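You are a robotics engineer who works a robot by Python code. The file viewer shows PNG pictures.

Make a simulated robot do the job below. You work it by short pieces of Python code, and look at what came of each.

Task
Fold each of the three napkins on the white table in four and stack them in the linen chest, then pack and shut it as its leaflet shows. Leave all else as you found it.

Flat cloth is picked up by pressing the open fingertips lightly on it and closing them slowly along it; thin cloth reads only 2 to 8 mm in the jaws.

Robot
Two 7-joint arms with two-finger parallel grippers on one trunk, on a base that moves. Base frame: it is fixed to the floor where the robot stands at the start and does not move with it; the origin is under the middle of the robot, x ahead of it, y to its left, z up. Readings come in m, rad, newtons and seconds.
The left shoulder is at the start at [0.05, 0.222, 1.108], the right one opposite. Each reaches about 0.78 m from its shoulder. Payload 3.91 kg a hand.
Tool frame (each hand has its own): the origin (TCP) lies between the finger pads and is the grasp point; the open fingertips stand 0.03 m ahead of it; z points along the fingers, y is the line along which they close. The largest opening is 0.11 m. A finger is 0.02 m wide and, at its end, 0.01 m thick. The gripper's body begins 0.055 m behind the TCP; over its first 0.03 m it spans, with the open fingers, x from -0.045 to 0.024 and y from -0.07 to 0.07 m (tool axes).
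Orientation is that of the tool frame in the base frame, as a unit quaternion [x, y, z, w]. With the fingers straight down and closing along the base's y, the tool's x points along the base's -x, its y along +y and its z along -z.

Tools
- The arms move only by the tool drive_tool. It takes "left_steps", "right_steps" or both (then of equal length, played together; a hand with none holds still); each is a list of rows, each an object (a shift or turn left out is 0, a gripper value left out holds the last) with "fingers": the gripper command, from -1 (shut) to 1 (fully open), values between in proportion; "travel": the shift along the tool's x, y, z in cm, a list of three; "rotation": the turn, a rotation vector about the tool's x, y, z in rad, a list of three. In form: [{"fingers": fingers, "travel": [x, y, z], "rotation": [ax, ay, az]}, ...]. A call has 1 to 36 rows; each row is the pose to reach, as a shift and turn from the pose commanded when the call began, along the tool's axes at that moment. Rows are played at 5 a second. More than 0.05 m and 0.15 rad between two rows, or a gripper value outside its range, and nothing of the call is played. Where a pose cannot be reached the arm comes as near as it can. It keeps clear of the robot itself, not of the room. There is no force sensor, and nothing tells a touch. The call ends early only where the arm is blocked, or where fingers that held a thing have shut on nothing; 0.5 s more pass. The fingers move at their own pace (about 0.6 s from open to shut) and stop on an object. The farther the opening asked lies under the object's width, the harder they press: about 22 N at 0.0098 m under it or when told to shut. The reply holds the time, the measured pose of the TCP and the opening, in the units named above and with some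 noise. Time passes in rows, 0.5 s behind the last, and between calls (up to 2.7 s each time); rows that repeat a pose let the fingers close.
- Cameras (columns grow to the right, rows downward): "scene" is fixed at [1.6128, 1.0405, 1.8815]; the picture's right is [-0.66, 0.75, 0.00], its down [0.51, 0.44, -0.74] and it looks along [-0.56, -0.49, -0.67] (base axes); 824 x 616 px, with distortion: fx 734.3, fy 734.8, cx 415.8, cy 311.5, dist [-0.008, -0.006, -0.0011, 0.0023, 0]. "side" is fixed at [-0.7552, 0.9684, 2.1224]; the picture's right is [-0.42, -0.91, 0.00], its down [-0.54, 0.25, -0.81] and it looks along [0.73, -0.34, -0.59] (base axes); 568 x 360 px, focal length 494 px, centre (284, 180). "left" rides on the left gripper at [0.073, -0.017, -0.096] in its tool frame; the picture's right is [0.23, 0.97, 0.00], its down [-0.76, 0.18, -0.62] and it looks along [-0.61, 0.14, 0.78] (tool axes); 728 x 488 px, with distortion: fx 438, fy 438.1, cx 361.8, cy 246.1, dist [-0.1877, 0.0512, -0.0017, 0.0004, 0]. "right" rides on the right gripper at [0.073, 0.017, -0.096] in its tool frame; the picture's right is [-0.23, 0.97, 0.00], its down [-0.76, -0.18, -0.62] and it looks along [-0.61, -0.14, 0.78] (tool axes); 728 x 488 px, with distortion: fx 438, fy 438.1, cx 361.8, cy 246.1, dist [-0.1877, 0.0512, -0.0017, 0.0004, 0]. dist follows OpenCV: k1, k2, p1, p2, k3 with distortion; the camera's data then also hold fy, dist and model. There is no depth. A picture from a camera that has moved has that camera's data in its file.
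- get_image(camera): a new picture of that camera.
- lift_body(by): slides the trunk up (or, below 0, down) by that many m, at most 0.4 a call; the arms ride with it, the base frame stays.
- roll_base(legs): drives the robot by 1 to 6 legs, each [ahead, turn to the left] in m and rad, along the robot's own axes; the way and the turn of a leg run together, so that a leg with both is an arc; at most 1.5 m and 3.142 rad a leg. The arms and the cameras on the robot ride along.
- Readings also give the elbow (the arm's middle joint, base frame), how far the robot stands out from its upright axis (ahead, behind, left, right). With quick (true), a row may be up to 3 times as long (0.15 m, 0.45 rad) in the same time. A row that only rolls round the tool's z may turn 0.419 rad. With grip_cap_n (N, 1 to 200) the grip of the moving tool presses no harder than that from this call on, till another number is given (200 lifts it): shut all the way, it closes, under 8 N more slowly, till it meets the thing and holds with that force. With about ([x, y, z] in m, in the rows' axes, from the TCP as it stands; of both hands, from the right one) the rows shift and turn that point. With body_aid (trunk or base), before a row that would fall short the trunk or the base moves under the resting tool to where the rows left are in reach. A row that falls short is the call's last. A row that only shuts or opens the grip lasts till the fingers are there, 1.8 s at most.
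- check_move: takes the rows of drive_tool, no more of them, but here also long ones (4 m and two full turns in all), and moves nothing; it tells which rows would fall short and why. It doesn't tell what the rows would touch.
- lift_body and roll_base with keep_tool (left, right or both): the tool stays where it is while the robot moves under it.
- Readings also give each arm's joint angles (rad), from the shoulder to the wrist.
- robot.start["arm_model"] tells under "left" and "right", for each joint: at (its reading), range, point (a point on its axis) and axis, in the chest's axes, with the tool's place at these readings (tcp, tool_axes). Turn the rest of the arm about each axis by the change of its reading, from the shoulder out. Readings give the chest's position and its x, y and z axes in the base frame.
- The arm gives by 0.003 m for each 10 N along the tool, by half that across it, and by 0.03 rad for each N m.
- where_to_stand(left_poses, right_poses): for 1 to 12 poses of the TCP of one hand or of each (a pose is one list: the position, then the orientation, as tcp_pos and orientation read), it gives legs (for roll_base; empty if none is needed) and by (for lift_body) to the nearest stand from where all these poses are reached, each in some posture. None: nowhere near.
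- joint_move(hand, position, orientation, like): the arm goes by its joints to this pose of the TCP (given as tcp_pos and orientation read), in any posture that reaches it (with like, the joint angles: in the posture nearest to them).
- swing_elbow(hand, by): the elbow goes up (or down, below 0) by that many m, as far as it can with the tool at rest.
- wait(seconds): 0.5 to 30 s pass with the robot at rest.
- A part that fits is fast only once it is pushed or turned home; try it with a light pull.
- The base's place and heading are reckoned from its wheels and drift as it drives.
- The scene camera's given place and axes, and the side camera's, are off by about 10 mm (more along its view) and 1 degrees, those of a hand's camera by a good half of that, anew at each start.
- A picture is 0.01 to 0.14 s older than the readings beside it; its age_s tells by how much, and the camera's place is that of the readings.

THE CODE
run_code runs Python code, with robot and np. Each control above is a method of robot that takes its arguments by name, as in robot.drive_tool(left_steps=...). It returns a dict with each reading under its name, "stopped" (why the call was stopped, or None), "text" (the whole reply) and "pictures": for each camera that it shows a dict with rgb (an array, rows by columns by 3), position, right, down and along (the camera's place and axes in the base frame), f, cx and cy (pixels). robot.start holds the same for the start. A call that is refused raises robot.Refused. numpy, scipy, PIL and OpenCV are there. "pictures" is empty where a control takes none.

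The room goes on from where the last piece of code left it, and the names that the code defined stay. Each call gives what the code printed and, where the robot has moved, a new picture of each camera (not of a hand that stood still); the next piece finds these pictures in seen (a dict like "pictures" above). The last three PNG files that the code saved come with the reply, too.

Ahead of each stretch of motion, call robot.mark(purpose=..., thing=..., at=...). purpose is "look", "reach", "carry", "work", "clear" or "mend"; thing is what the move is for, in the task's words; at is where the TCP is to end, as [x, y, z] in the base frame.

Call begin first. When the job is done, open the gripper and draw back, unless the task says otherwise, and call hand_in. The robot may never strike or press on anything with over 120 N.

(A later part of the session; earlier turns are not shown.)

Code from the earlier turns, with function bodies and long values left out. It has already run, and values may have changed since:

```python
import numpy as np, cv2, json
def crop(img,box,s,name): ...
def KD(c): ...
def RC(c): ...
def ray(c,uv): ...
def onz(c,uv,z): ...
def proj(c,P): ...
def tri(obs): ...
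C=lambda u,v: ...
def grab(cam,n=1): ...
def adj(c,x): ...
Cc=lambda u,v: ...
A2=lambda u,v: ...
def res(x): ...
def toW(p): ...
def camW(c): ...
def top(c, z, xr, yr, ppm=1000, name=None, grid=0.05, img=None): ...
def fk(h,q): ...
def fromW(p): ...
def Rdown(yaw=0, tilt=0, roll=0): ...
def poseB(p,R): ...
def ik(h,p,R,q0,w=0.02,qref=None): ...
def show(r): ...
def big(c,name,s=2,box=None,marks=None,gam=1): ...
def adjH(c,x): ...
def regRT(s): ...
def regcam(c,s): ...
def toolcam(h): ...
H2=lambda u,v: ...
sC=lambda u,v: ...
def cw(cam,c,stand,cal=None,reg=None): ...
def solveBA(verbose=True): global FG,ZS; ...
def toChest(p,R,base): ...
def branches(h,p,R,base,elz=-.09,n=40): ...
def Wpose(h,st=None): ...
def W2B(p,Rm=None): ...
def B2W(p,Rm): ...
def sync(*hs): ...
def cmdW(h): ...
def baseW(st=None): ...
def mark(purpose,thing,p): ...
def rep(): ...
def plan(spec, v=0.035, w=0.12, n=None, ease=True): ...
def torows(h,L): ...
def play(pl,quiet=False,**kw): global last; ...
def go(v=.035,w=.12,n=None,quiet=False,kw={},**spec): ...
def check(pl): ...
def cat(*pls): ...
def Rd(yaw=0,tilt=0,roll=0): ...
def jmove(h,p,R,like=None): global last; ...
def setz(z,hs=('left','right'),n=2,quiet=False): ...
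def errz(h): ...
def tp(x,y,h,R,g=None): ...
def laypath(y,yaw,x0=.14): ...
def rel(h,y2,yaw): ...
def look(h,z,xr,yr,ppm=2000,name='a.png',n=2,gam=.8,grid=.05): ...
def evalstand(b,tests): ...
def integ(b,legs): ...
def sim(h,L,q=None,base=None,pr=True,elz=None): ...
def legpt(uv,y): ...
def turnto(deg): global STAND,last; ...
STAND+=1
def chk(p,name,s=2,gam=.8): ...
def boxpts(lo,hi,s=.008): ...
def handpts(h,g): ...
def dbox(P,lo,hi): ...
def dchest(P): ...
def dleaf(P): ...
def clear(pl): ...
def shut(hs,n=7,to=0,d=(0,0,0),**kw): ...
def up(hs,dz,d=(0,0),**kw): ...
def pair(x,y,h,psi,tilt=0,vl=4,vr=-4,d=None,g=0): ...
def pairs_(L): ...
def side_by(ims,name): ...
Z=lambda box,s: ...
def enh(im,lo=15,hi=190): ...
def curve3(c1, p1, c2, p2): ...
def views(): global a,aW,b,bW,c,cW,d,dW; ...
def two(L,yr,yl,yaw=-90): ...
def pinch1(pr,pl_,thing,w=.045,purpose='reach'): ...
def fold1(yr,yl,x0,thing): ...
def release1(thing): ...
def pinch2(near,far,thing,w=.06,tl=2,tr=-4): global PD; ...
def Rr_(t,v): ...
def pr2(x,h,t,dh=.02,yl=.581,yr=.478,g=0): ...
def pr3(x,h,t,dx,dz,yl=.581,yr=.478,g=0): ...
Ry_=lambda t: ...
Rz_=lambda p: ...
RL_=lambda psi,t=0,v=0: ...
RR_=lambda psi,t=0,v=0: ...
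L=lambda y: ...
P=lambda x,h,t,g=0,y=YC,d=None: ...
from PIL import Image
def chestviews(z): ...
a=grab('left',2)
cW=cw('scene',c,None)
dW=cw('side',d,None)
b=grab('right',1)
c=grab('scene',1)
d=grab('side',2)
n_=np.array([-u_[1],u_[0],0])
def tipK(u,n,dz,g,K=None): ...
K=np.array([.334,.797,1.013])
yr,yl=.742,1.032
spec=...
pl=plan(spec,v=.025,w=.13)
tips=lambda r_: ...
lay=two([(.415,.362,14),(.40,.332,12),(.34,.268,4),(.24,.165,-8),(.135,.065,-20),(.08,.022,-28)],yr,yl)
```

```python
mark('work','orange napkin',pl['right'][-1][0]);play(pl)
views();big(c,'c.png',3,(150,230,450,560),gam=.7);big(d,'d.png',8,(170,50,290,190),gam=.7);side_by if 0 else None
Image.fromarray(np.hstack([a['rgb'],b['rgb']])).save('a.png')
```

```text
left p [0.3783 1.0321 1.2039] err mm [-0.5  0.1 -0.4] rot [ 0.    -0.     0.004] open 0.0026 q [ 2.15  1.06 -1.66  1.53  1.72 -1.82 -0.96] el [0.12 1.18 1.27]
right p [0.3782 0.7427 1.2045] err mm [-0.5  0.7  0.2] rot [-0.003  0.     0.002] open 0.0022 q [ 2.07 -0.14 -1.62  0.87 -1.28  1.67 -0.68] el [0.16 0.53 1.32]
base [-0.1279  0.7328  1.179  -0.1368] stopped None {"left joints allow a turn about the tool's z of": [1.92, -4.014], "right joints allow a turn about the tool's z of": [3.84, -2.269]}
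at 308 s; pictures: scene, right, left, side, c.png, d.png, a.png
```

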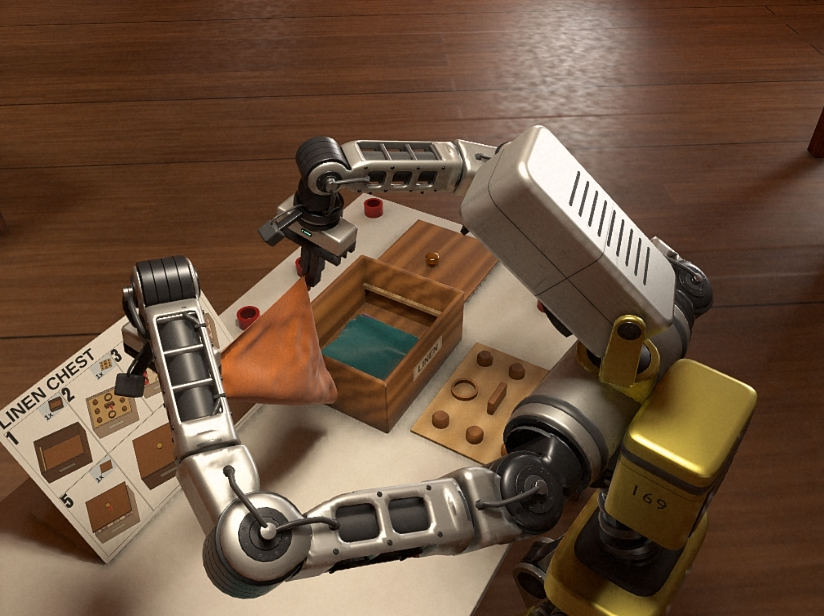

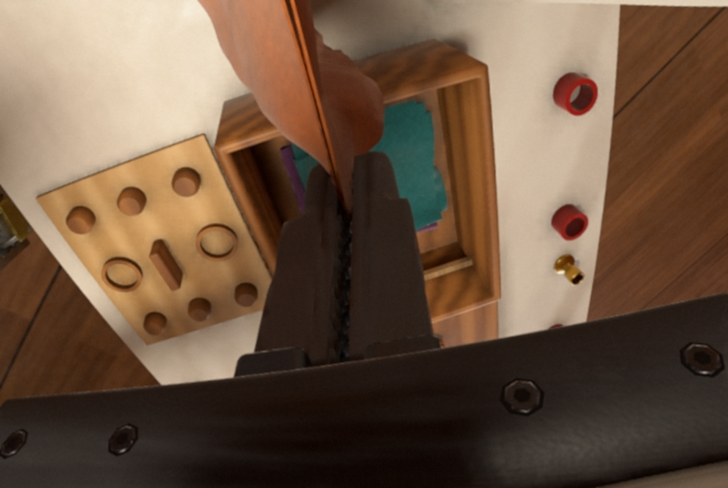

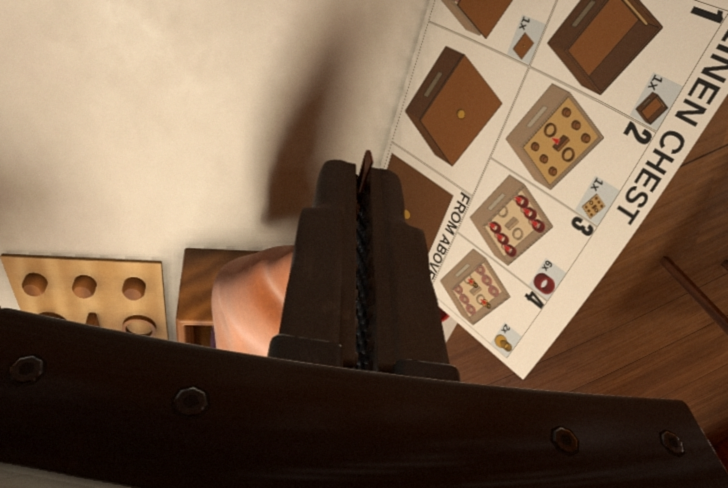

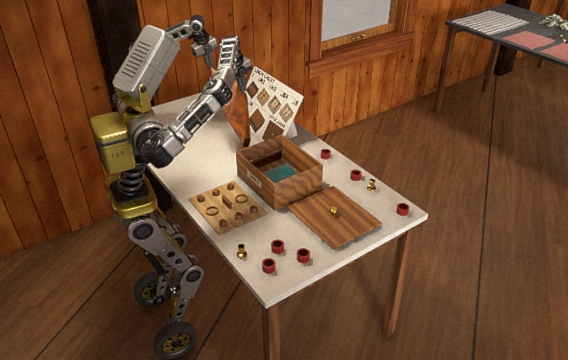

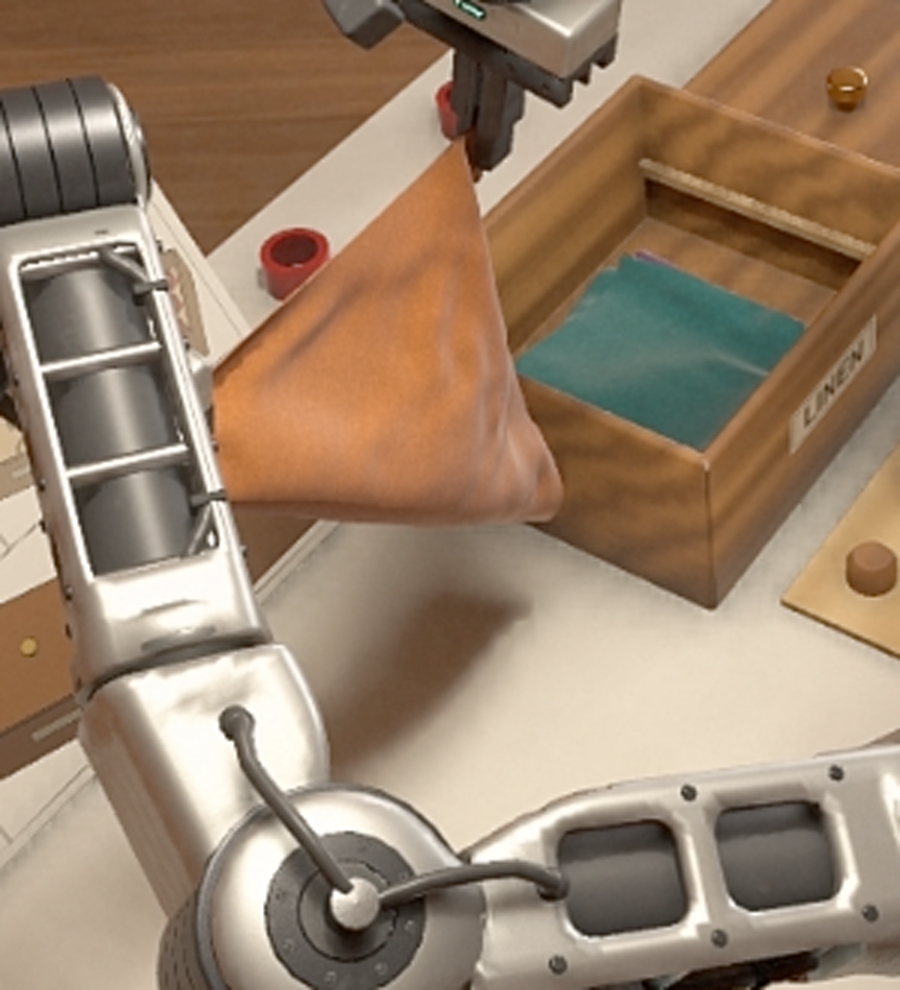

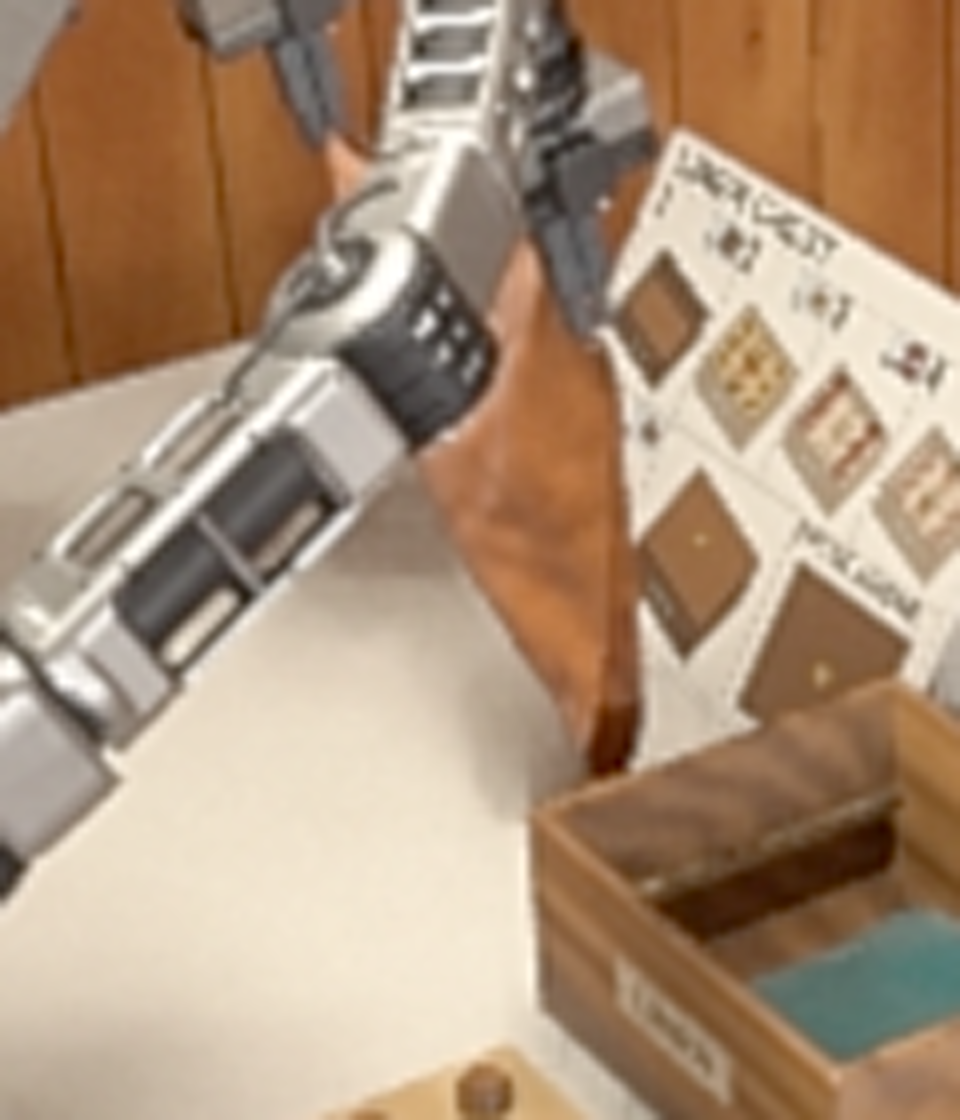

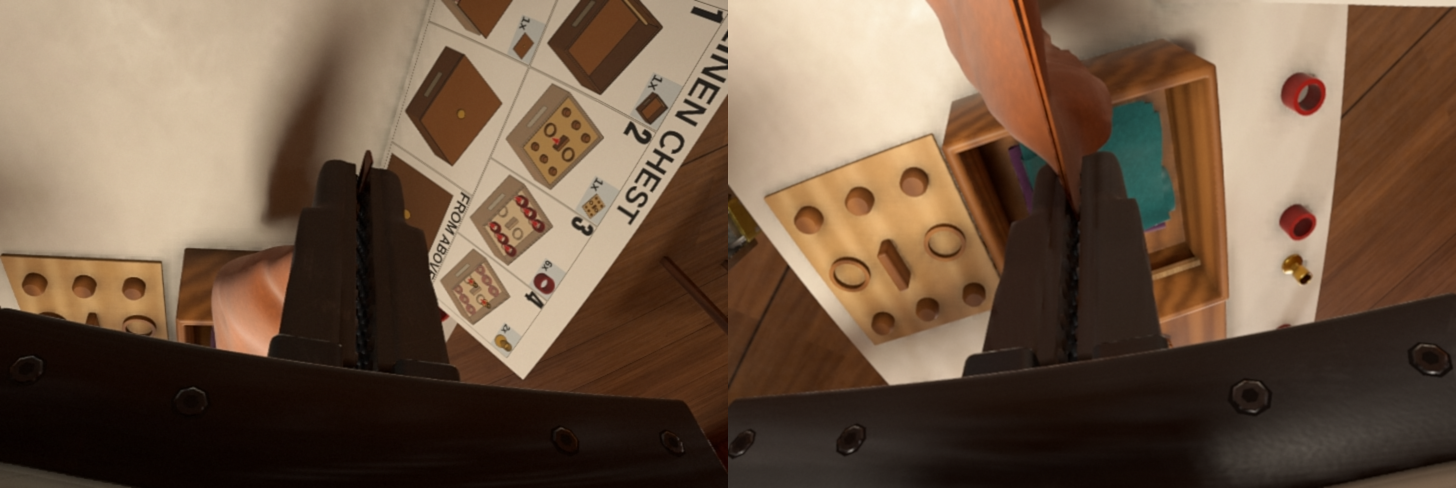

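```python
views()
big(c,'c.png',7,(210,260,350,420),gam=.7);big(d,'d.png',14,(205,60,265,155),gam=.7);big(b,'b.png',4,(180,0,420,240),gam=.6)
print(tri([(cW,np.array([336,398])),(dW,np.array([247,146]))]))
```

```text
(array([0.3726, 0.729 , 0.9026]), [0.0045, 0.0045])
at 308 s; pictures: c.png, d.png, b.png
```

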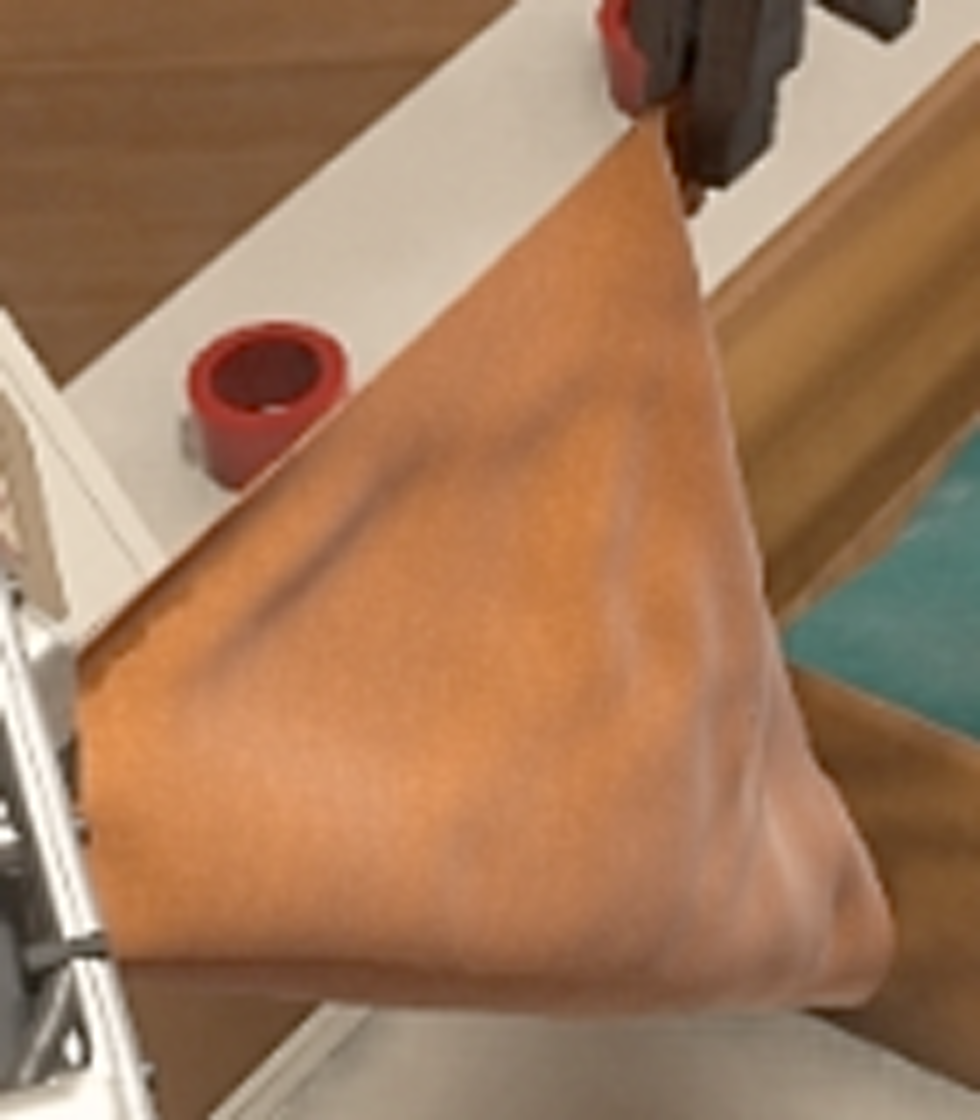

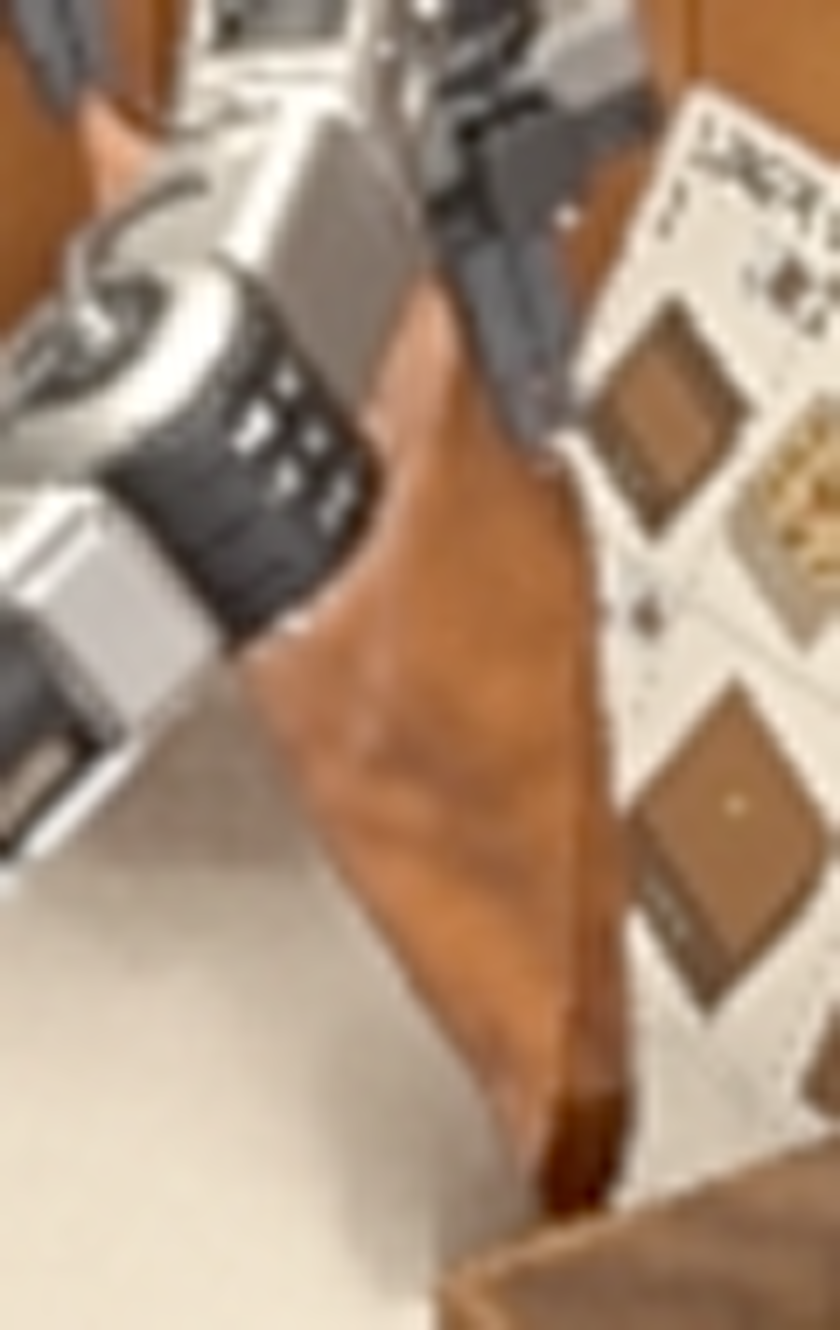

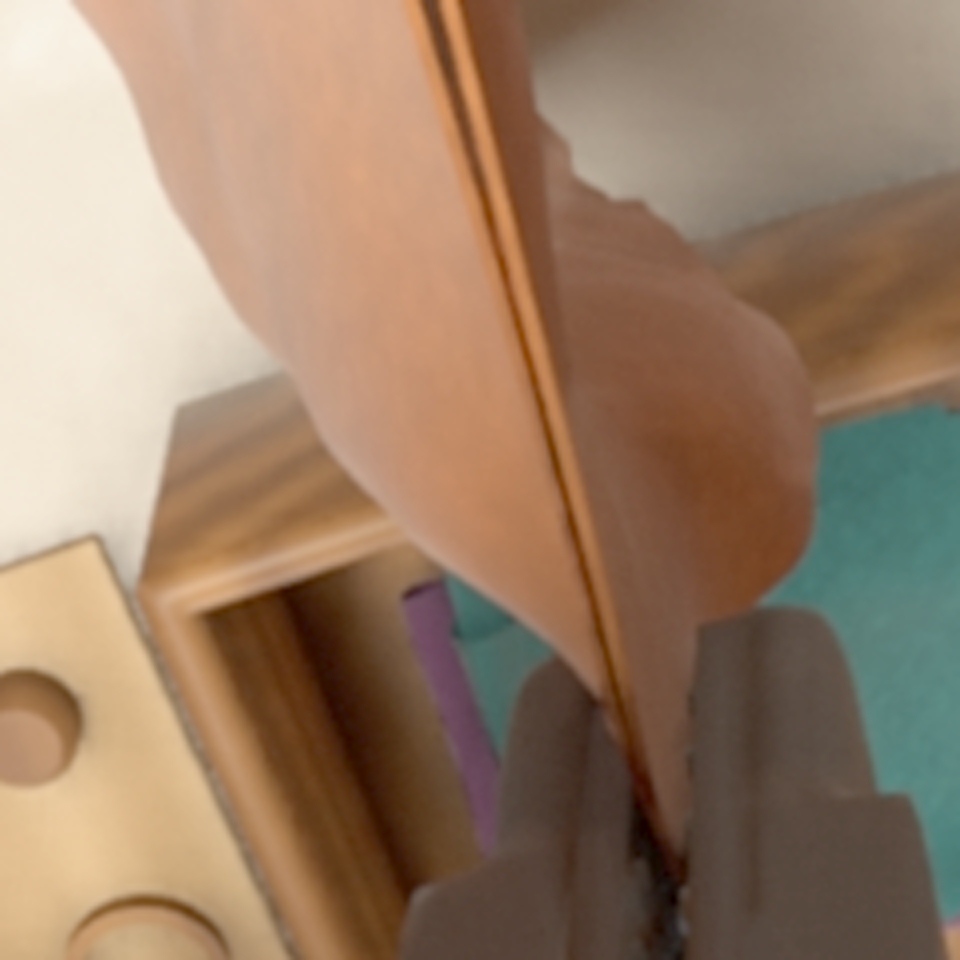

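```python
spec=dict(right=[tp(.37,.725,.42,Rd(-95,18),0),tp(.365,.715,.425,Rd(-98,19),.05),tp(.30,.71,.36,RR_(60,0,30),.05),tp(.26,.72,.28,RR_(45,0,43),.045)],
          left=[tp(.365,.995,.475,Rd(-100,30),0),tp(.363,.99,.482,Rd(-103,31)),tp(.355,.93,.49,Rd(-160,35)),tp(.35,.87,.49,Rd(-220,38))])
pl=plan(spec,v=[.025,.01,.03,.03],w=.135);check(pl);clear(pl)
print([(round(np.linalg.norm(tips(l)-tips(r_)),3),round(r_[2],3)) for l,r_ in zip(pl['left'],pl['right'])])
```

```text
23 every row is in reach
{'hh': (0.1085, 10), 'ch': (0.1412, 22), 'leaf': (0.3138, 0), 'zmin': (1.0732, 22)}
[(np.float64(0.286), np.float64(0.0)), (np.float64(0.28), np.float64(0.0)), (np.float64(0.276), np.float64(0.0)), (np.float64(0.275), np.float64(0.0)), (np.float64(0.276), np.float64(0.001)), (np.float64(0.279), np.float64(0.029)), (np.float64(0.28), np.float64(0.05)), (np.float64(0.278), np.float64(0.05)), (np.float64(0.275), np.float64(0.05)), (np.float64(0.272), np.float64(0.05)), (np.float64(0.269), np.float64(0.05)), (np.float64(0.266), np.float64(0.05)), (np.float64(0.264), np.float64(0.05)), (np.float64(0.262), np.float64(0.05)), (np.float64(0.261), np.float64(0.05)), (np.float64(0.261), np.float64(0.049)), (np.float64(0.261), np.float64(0.048)), (np.float64(0.262), np.float64(0.048)), (np.float64(0.264), np.float64(0.047)), (np.float64(0.266), np.float64(0.047)), (np.float64(0.269), np.float64(0.046)), (np.float64(0.272), np.float64(0.045)), (np.float64(0.273), np.float64(0.045))]
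at 308 s; pictures: scene, side
```

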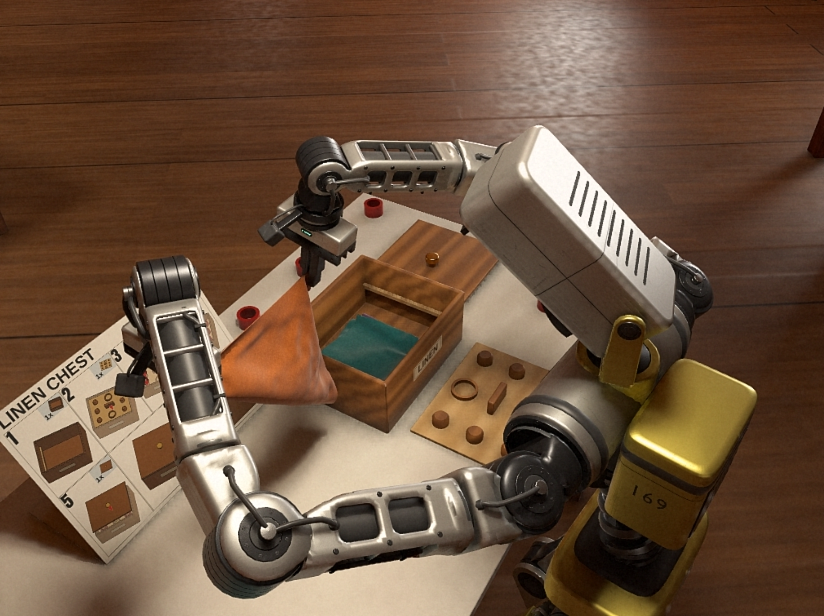

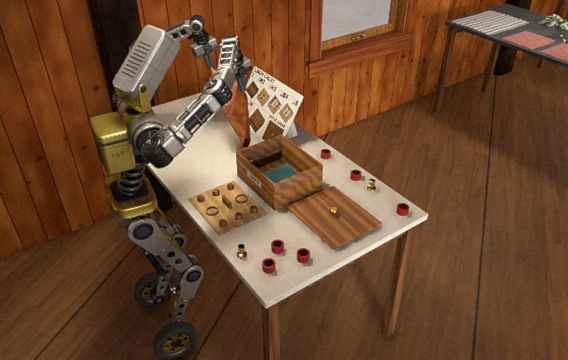

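```python
plA={h:v[:8] for h,v in pl.items()}
mark('mend','orange napkin',plA['right'][-1][0]);play(plA)
views();big(c,'c.png',3,(150,230,450,600),gam=.7);big(d,'d.png',8,(170,30,290,190),gam=.7)
Image.fromarray(np.hstack([a['rgb'],b['rgb']])).save('a.png')
```

```text
left p [0.3458 0.9838 1.3095] err mm [ 0.   0.3 -0.2] rot [-0.001  0.     0.001] open 0.0026 q [ 2.33  1.02 -1.52  1.7   1.65 -1.83 -1.16] el [0.11 1.17 1.3 ]
right p [0.3473 0.7104 1.2502] err mm [-0.8  0.   0.2] rot [ 0.002 -0.     0.002] open 0.0503 q [ 2.16  0.09 -1.56  1.19 -1.26  1.61 -0.35] el [0.14 0.47 1.35]
base [-0.1278  0.7327  1.1801 -0.1368] stopped None {"left joints allow a turn about the tool's z of": [1.745, -4.189], "right joints allow a turn about the tool's z of": [3.491, -2.618]}
at 313 s; pictures: scene, right, left, side, c.png, d.png, a.png
```

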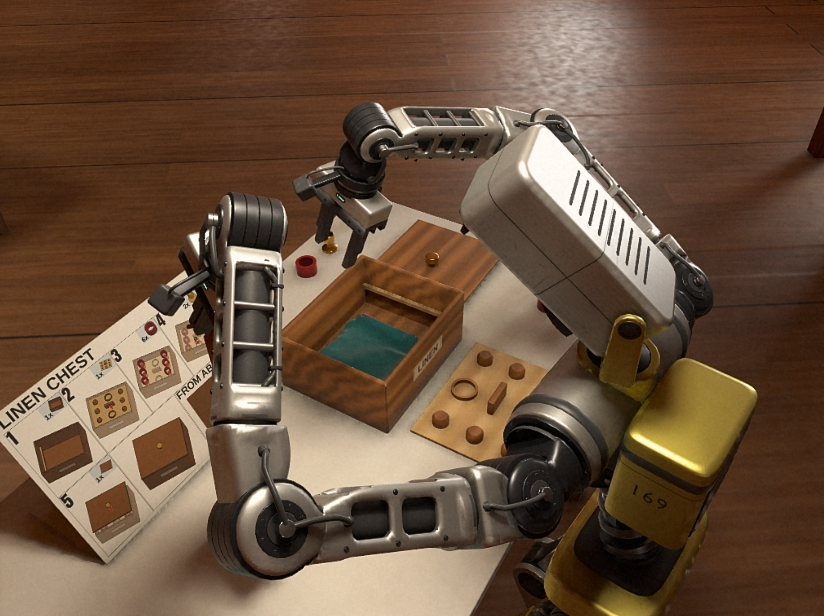

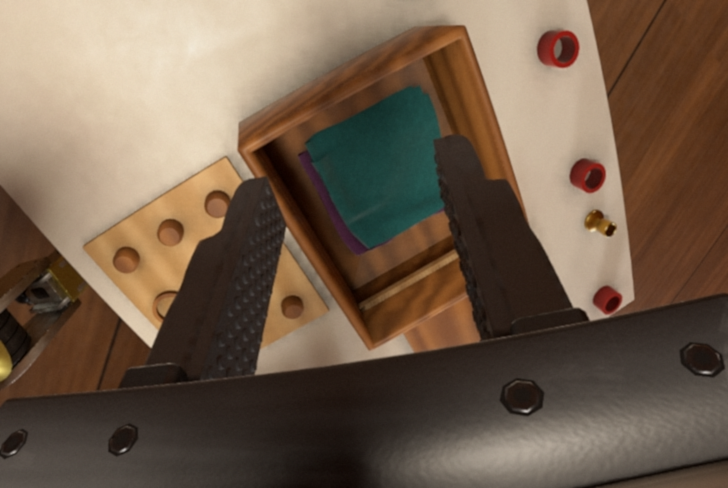

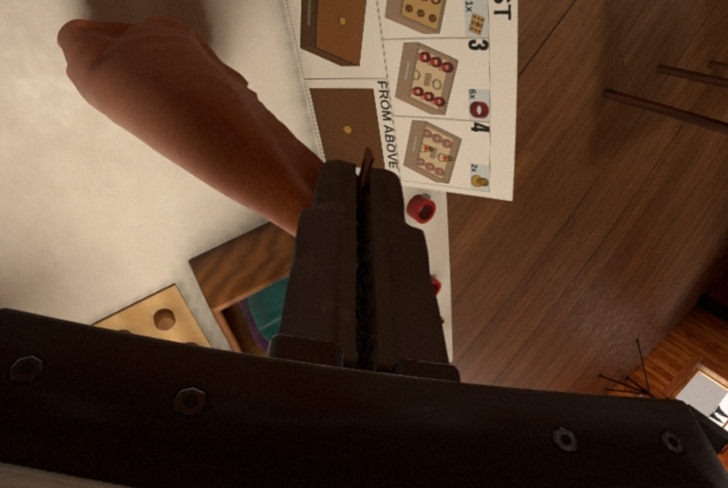

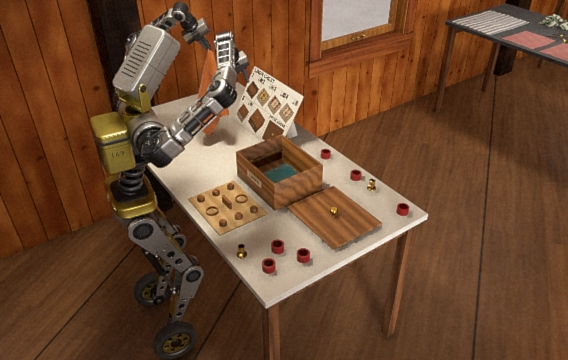

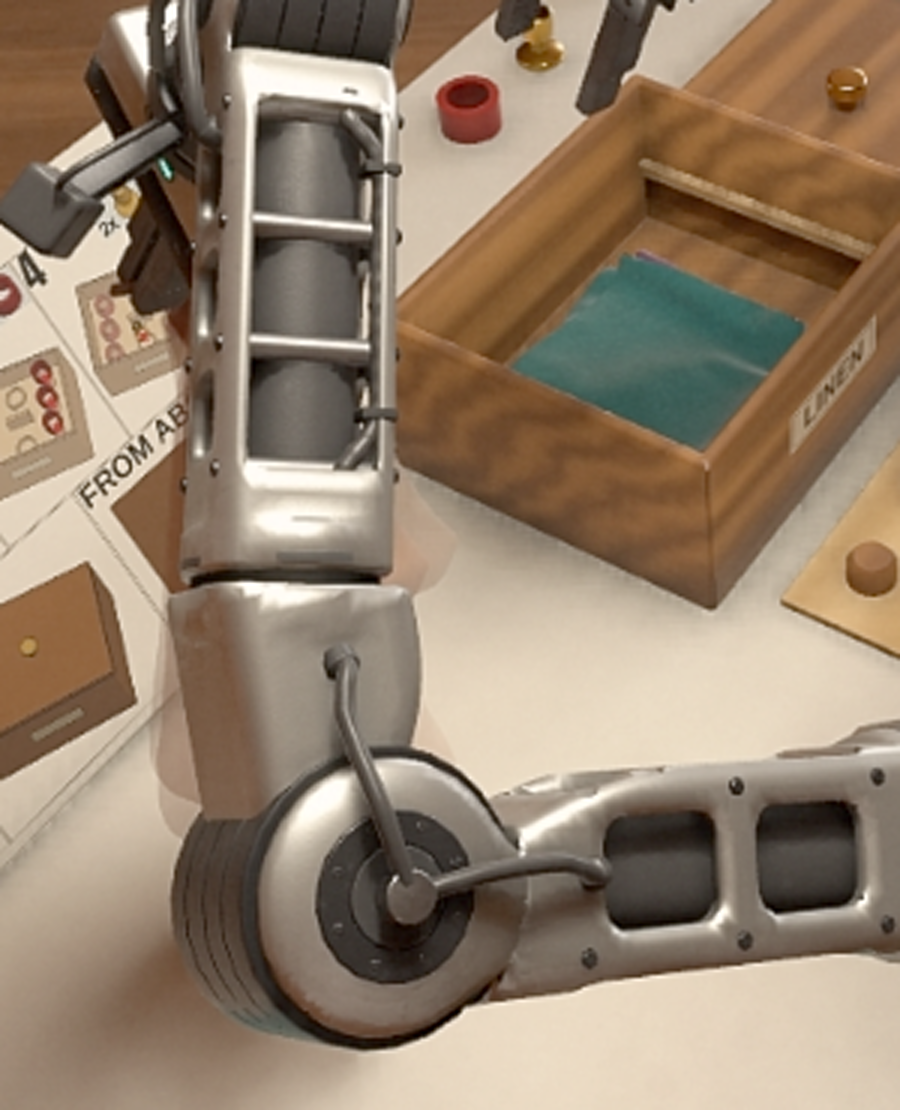

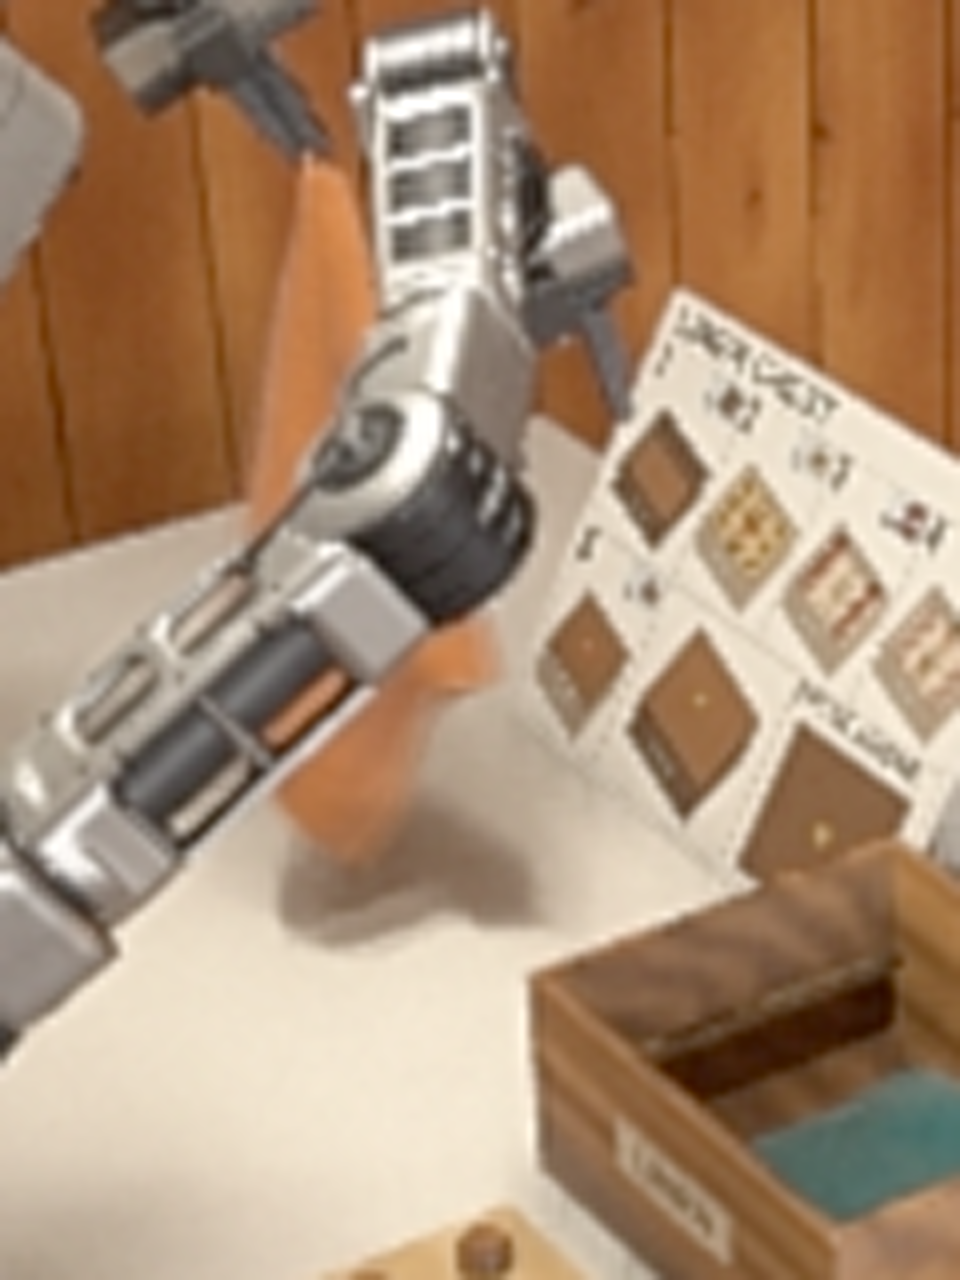

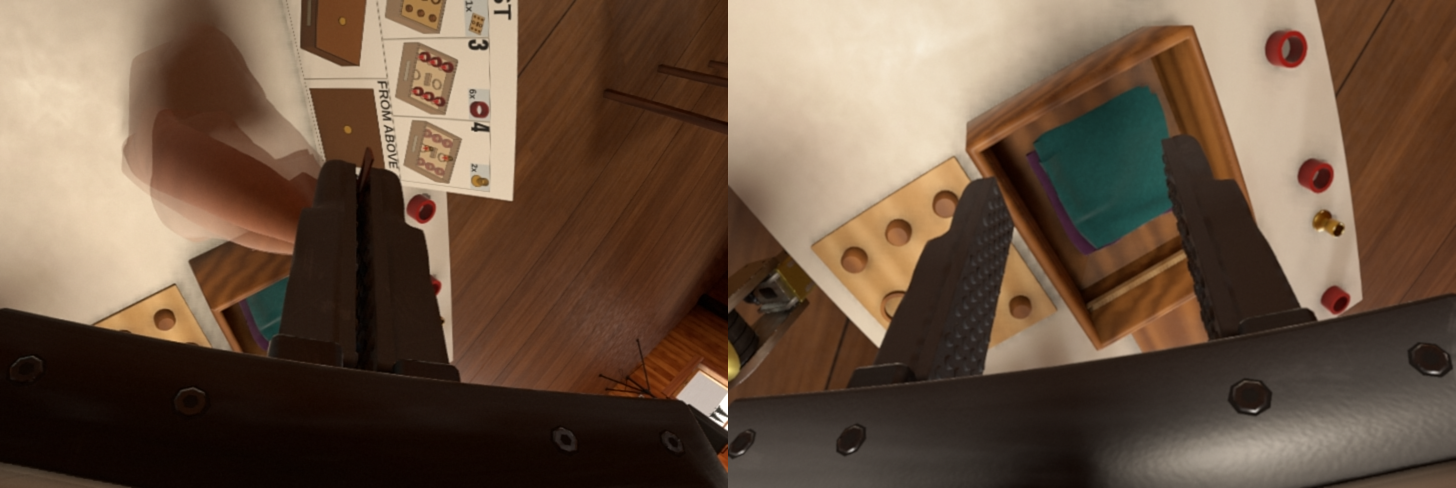

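```python
ims=[grab('left',1)['rgb'][0:270,60:400] for i in range(6)]
Image.fromarray((255*(np.vstack([np.hstack(ims[:3]),np.hstack(ims[3:])])/255.)**.6).astype(np.uint8)).resize((1530,810),Image.BICUBIC).save('a.png')
ims=[grab('side',1)['rgb'][40:150,185:255] for i in range(4)]
Image.fromarray((255*(np.hstack(ims)/255.)**.7).astype(np.uint8)).resize((280*5,550),Image.BICUBIC).save('d.png')
```

```text
at 317 s; pictures: a.png, d.png
```

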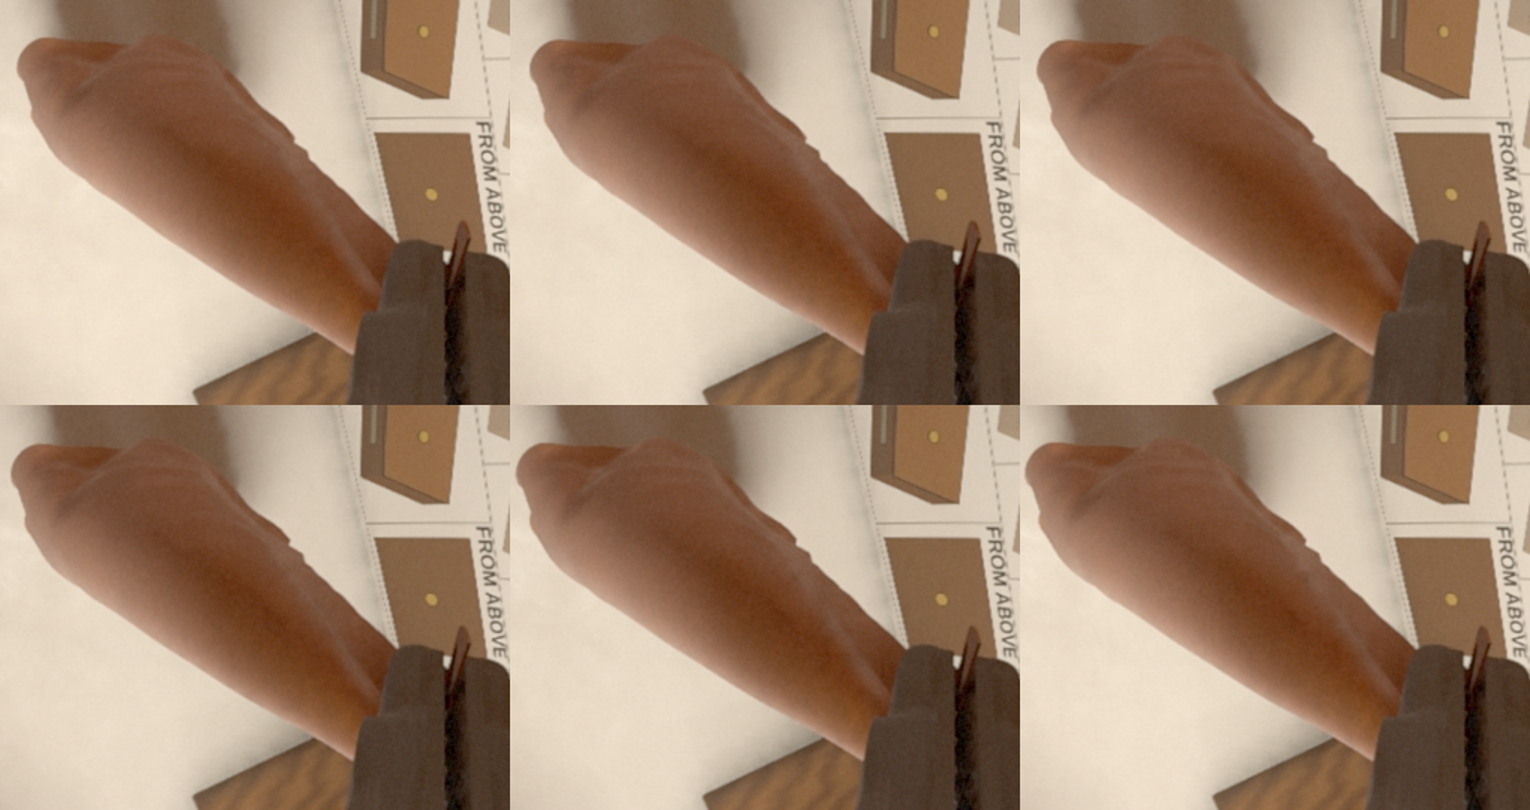

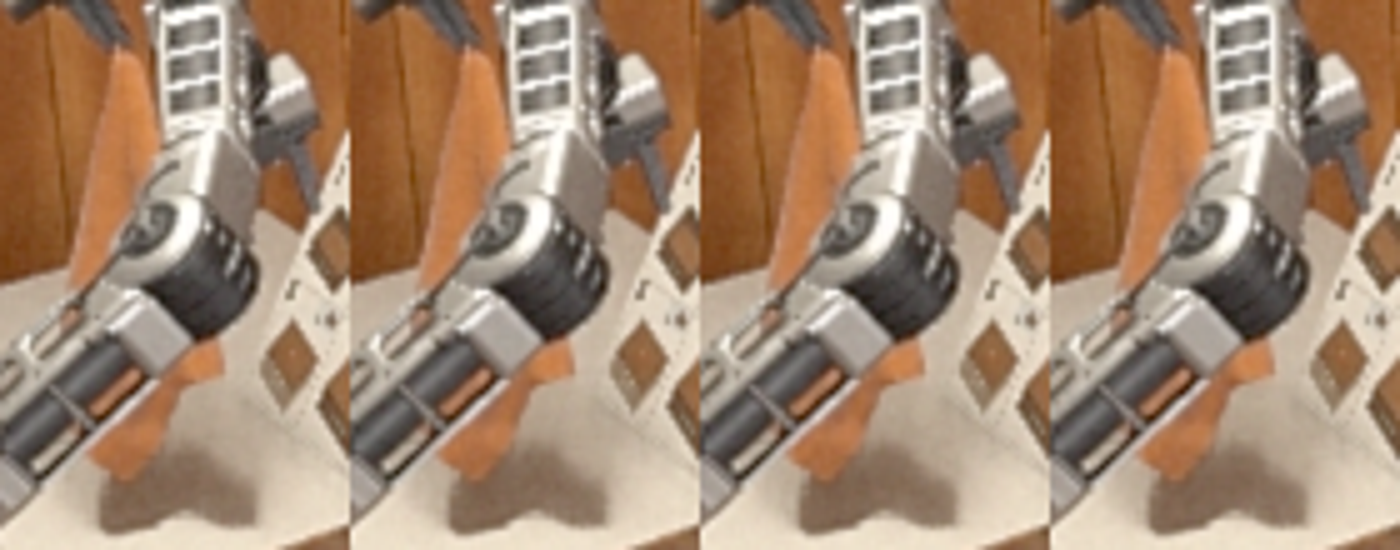

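```python
pL,RL=Wpose('left');A0=pL+.03*RL[:,2];d=grab('side',3);dW=cw('side',d,None);a=grab('left',2);aW=cw('left',a,STAND)
for z in(.97,.99,1.01,1.03):
    p=onz(dW,np.array([[229.3,115]]),z)[0];print(np.round(p,3),round(np.linalg.norm(p-A0),3),proj(aW,p))
print(A0)
```

```text
[0.4   0.922 0.97 ] 0.322 [236.9467 111.5618]
[0.383 0.89  0.99 ] 0.309 [237.0569 152.9131]
[0.366 0.858 1.01 ] 0.302 [237.6046 195.2659]
[0.349 0.825 1.03 ] 0.3 [238.6054 238.2004]
[0.3616 0.9839 1.284 ]
at 317 s; pictures: none, as the robot has not moved
```

```python
spec=dict(right=[tp(.315,.715,.35,RR_(65,0,28),.05),tp(.275,.735,.265,RR_(50,0,43),.045)],
          left=[tp(.355,.935,.488,Rd(-142,34)),tp(.35,.885,.49,Rd(-172,35))])
pl=plan(spec,v=.022,w=.11);check(pl);clear(pl)
mark('mend','orange napkin',pl['right'][-1][0]);play(pl)
a=grab('left',1);b=grab('right',1);big(a,'a.png',1.5,gam=.7);big(b,'b.png',1.5,gam=.7)
```

```text
11 every row is in reach
{'hh': (0.1125, 2), 'ch': (0.1278, 10), 'leaf': (0.3373, 1), 'zmin': (1.0582, 10)}
left p [0.3326 0.8849 1.3146] err mm [-0.2 -0.1  0. ] rot [ 0.005 -0.002 -0.003] open 0.0026 q [ 2.31  0.8  -1.48  1.76  1.66 -1.79 -1.93] el [0.14 1.12 1.33]
right p [0.2614 0.7192 1.087 ] err mm [-0.5 -0.1  0.1] rot [-0.001 -0.005  0.004] open 0.0444 q [ 1.89  0.54 -1.72  2.16 -1.86  0.85  0.81] el [0.13 0.34 1.26]
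base [-0.1278  0.7327  1.1797 -0.1368] stopped None {"left joints allow a turn about the tool's z of": [1.047, -4.887], "right joints allow a turn about the tool's z of": [2.967, -5.236]}
at 320 s; pictures: scene, right, left, side, a.png, b.png
```

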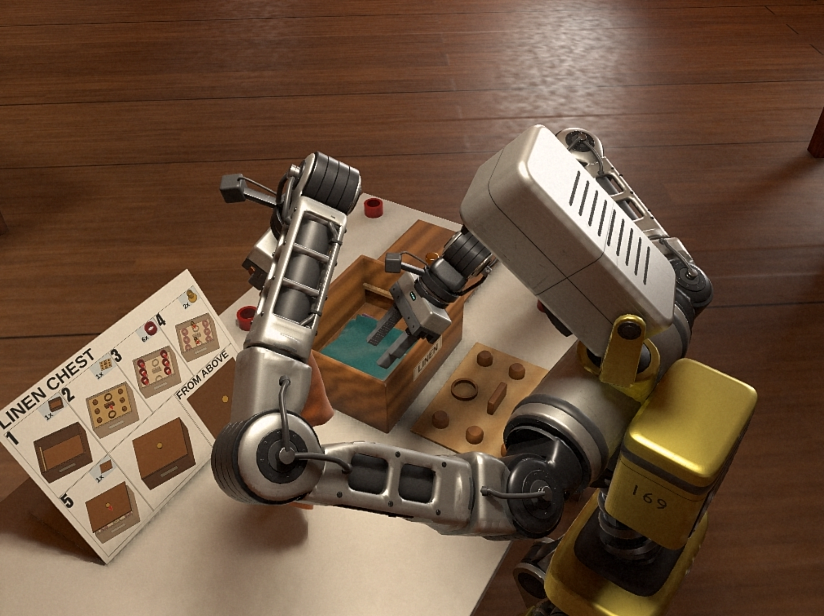

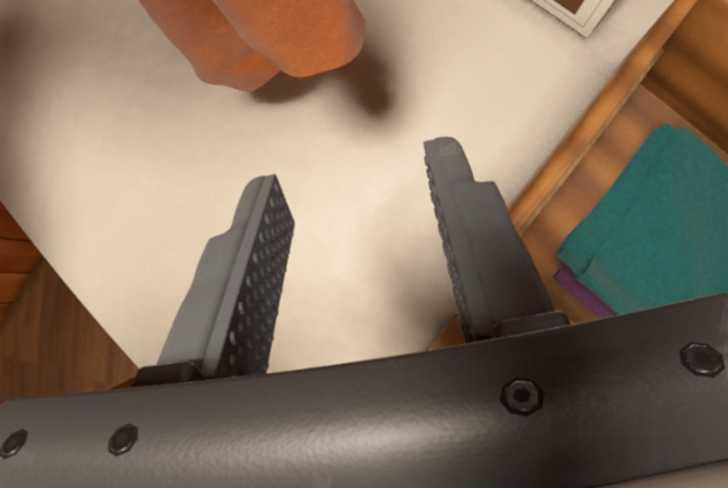

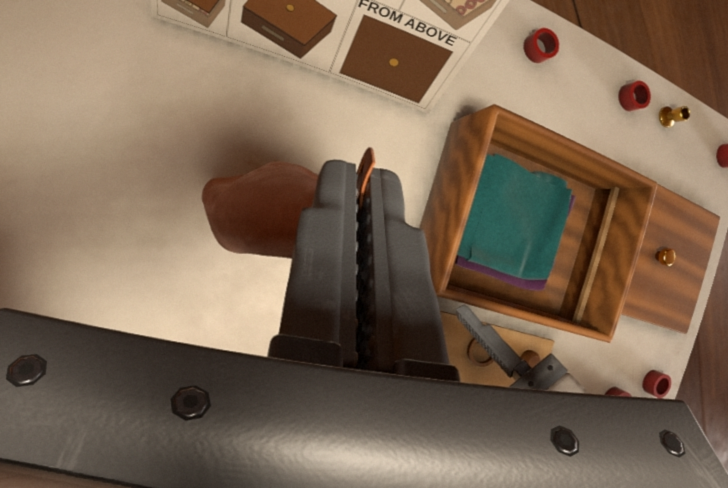

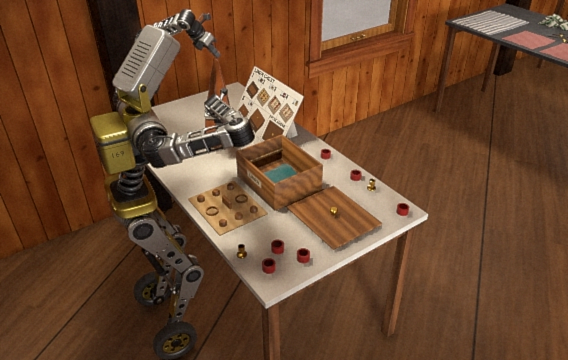

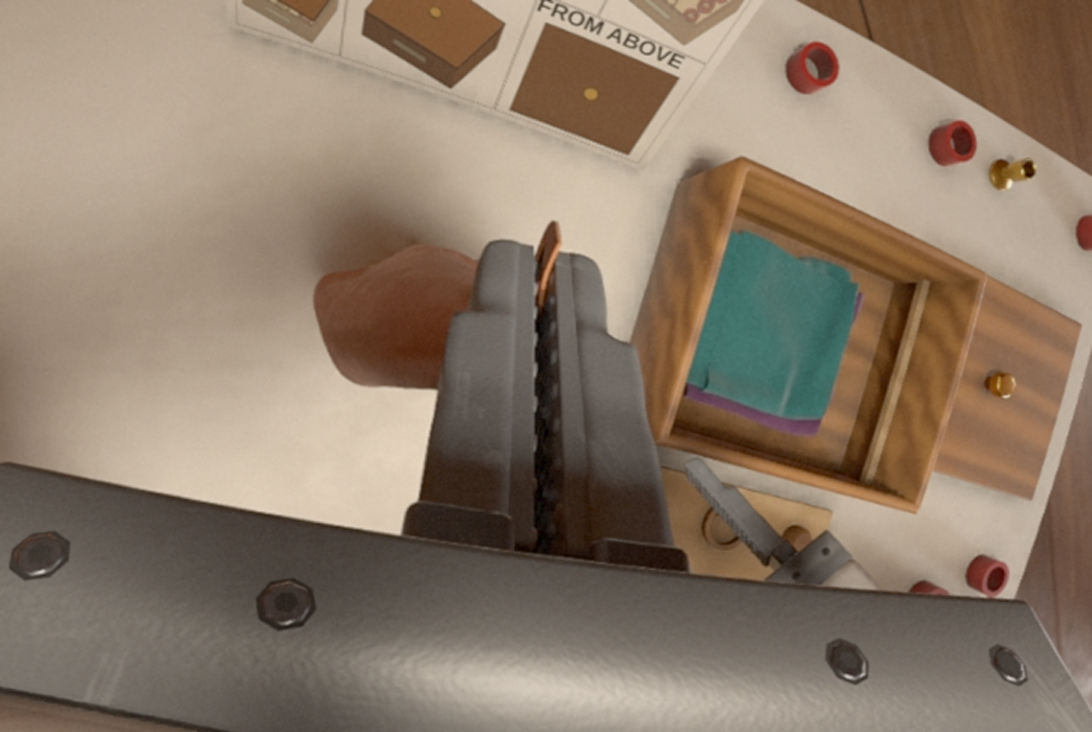

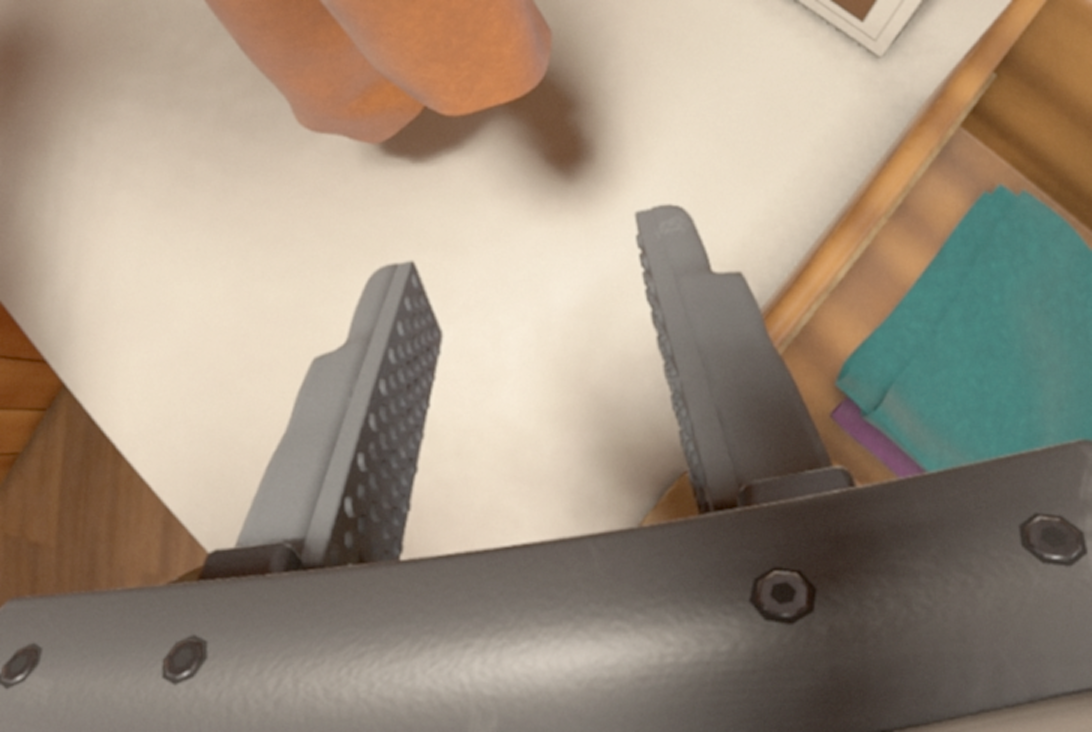

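```python
views();big(b,'b.png',4,(110,0,420,140),gam=.6);big(c,'c.png',5,(220,330,380,570),gam=.7);big(d,'d.png',12,(195,45,260,165),gam=.7)
```

```text
at 320 s; pictures: b.png, c.png, d.png
```

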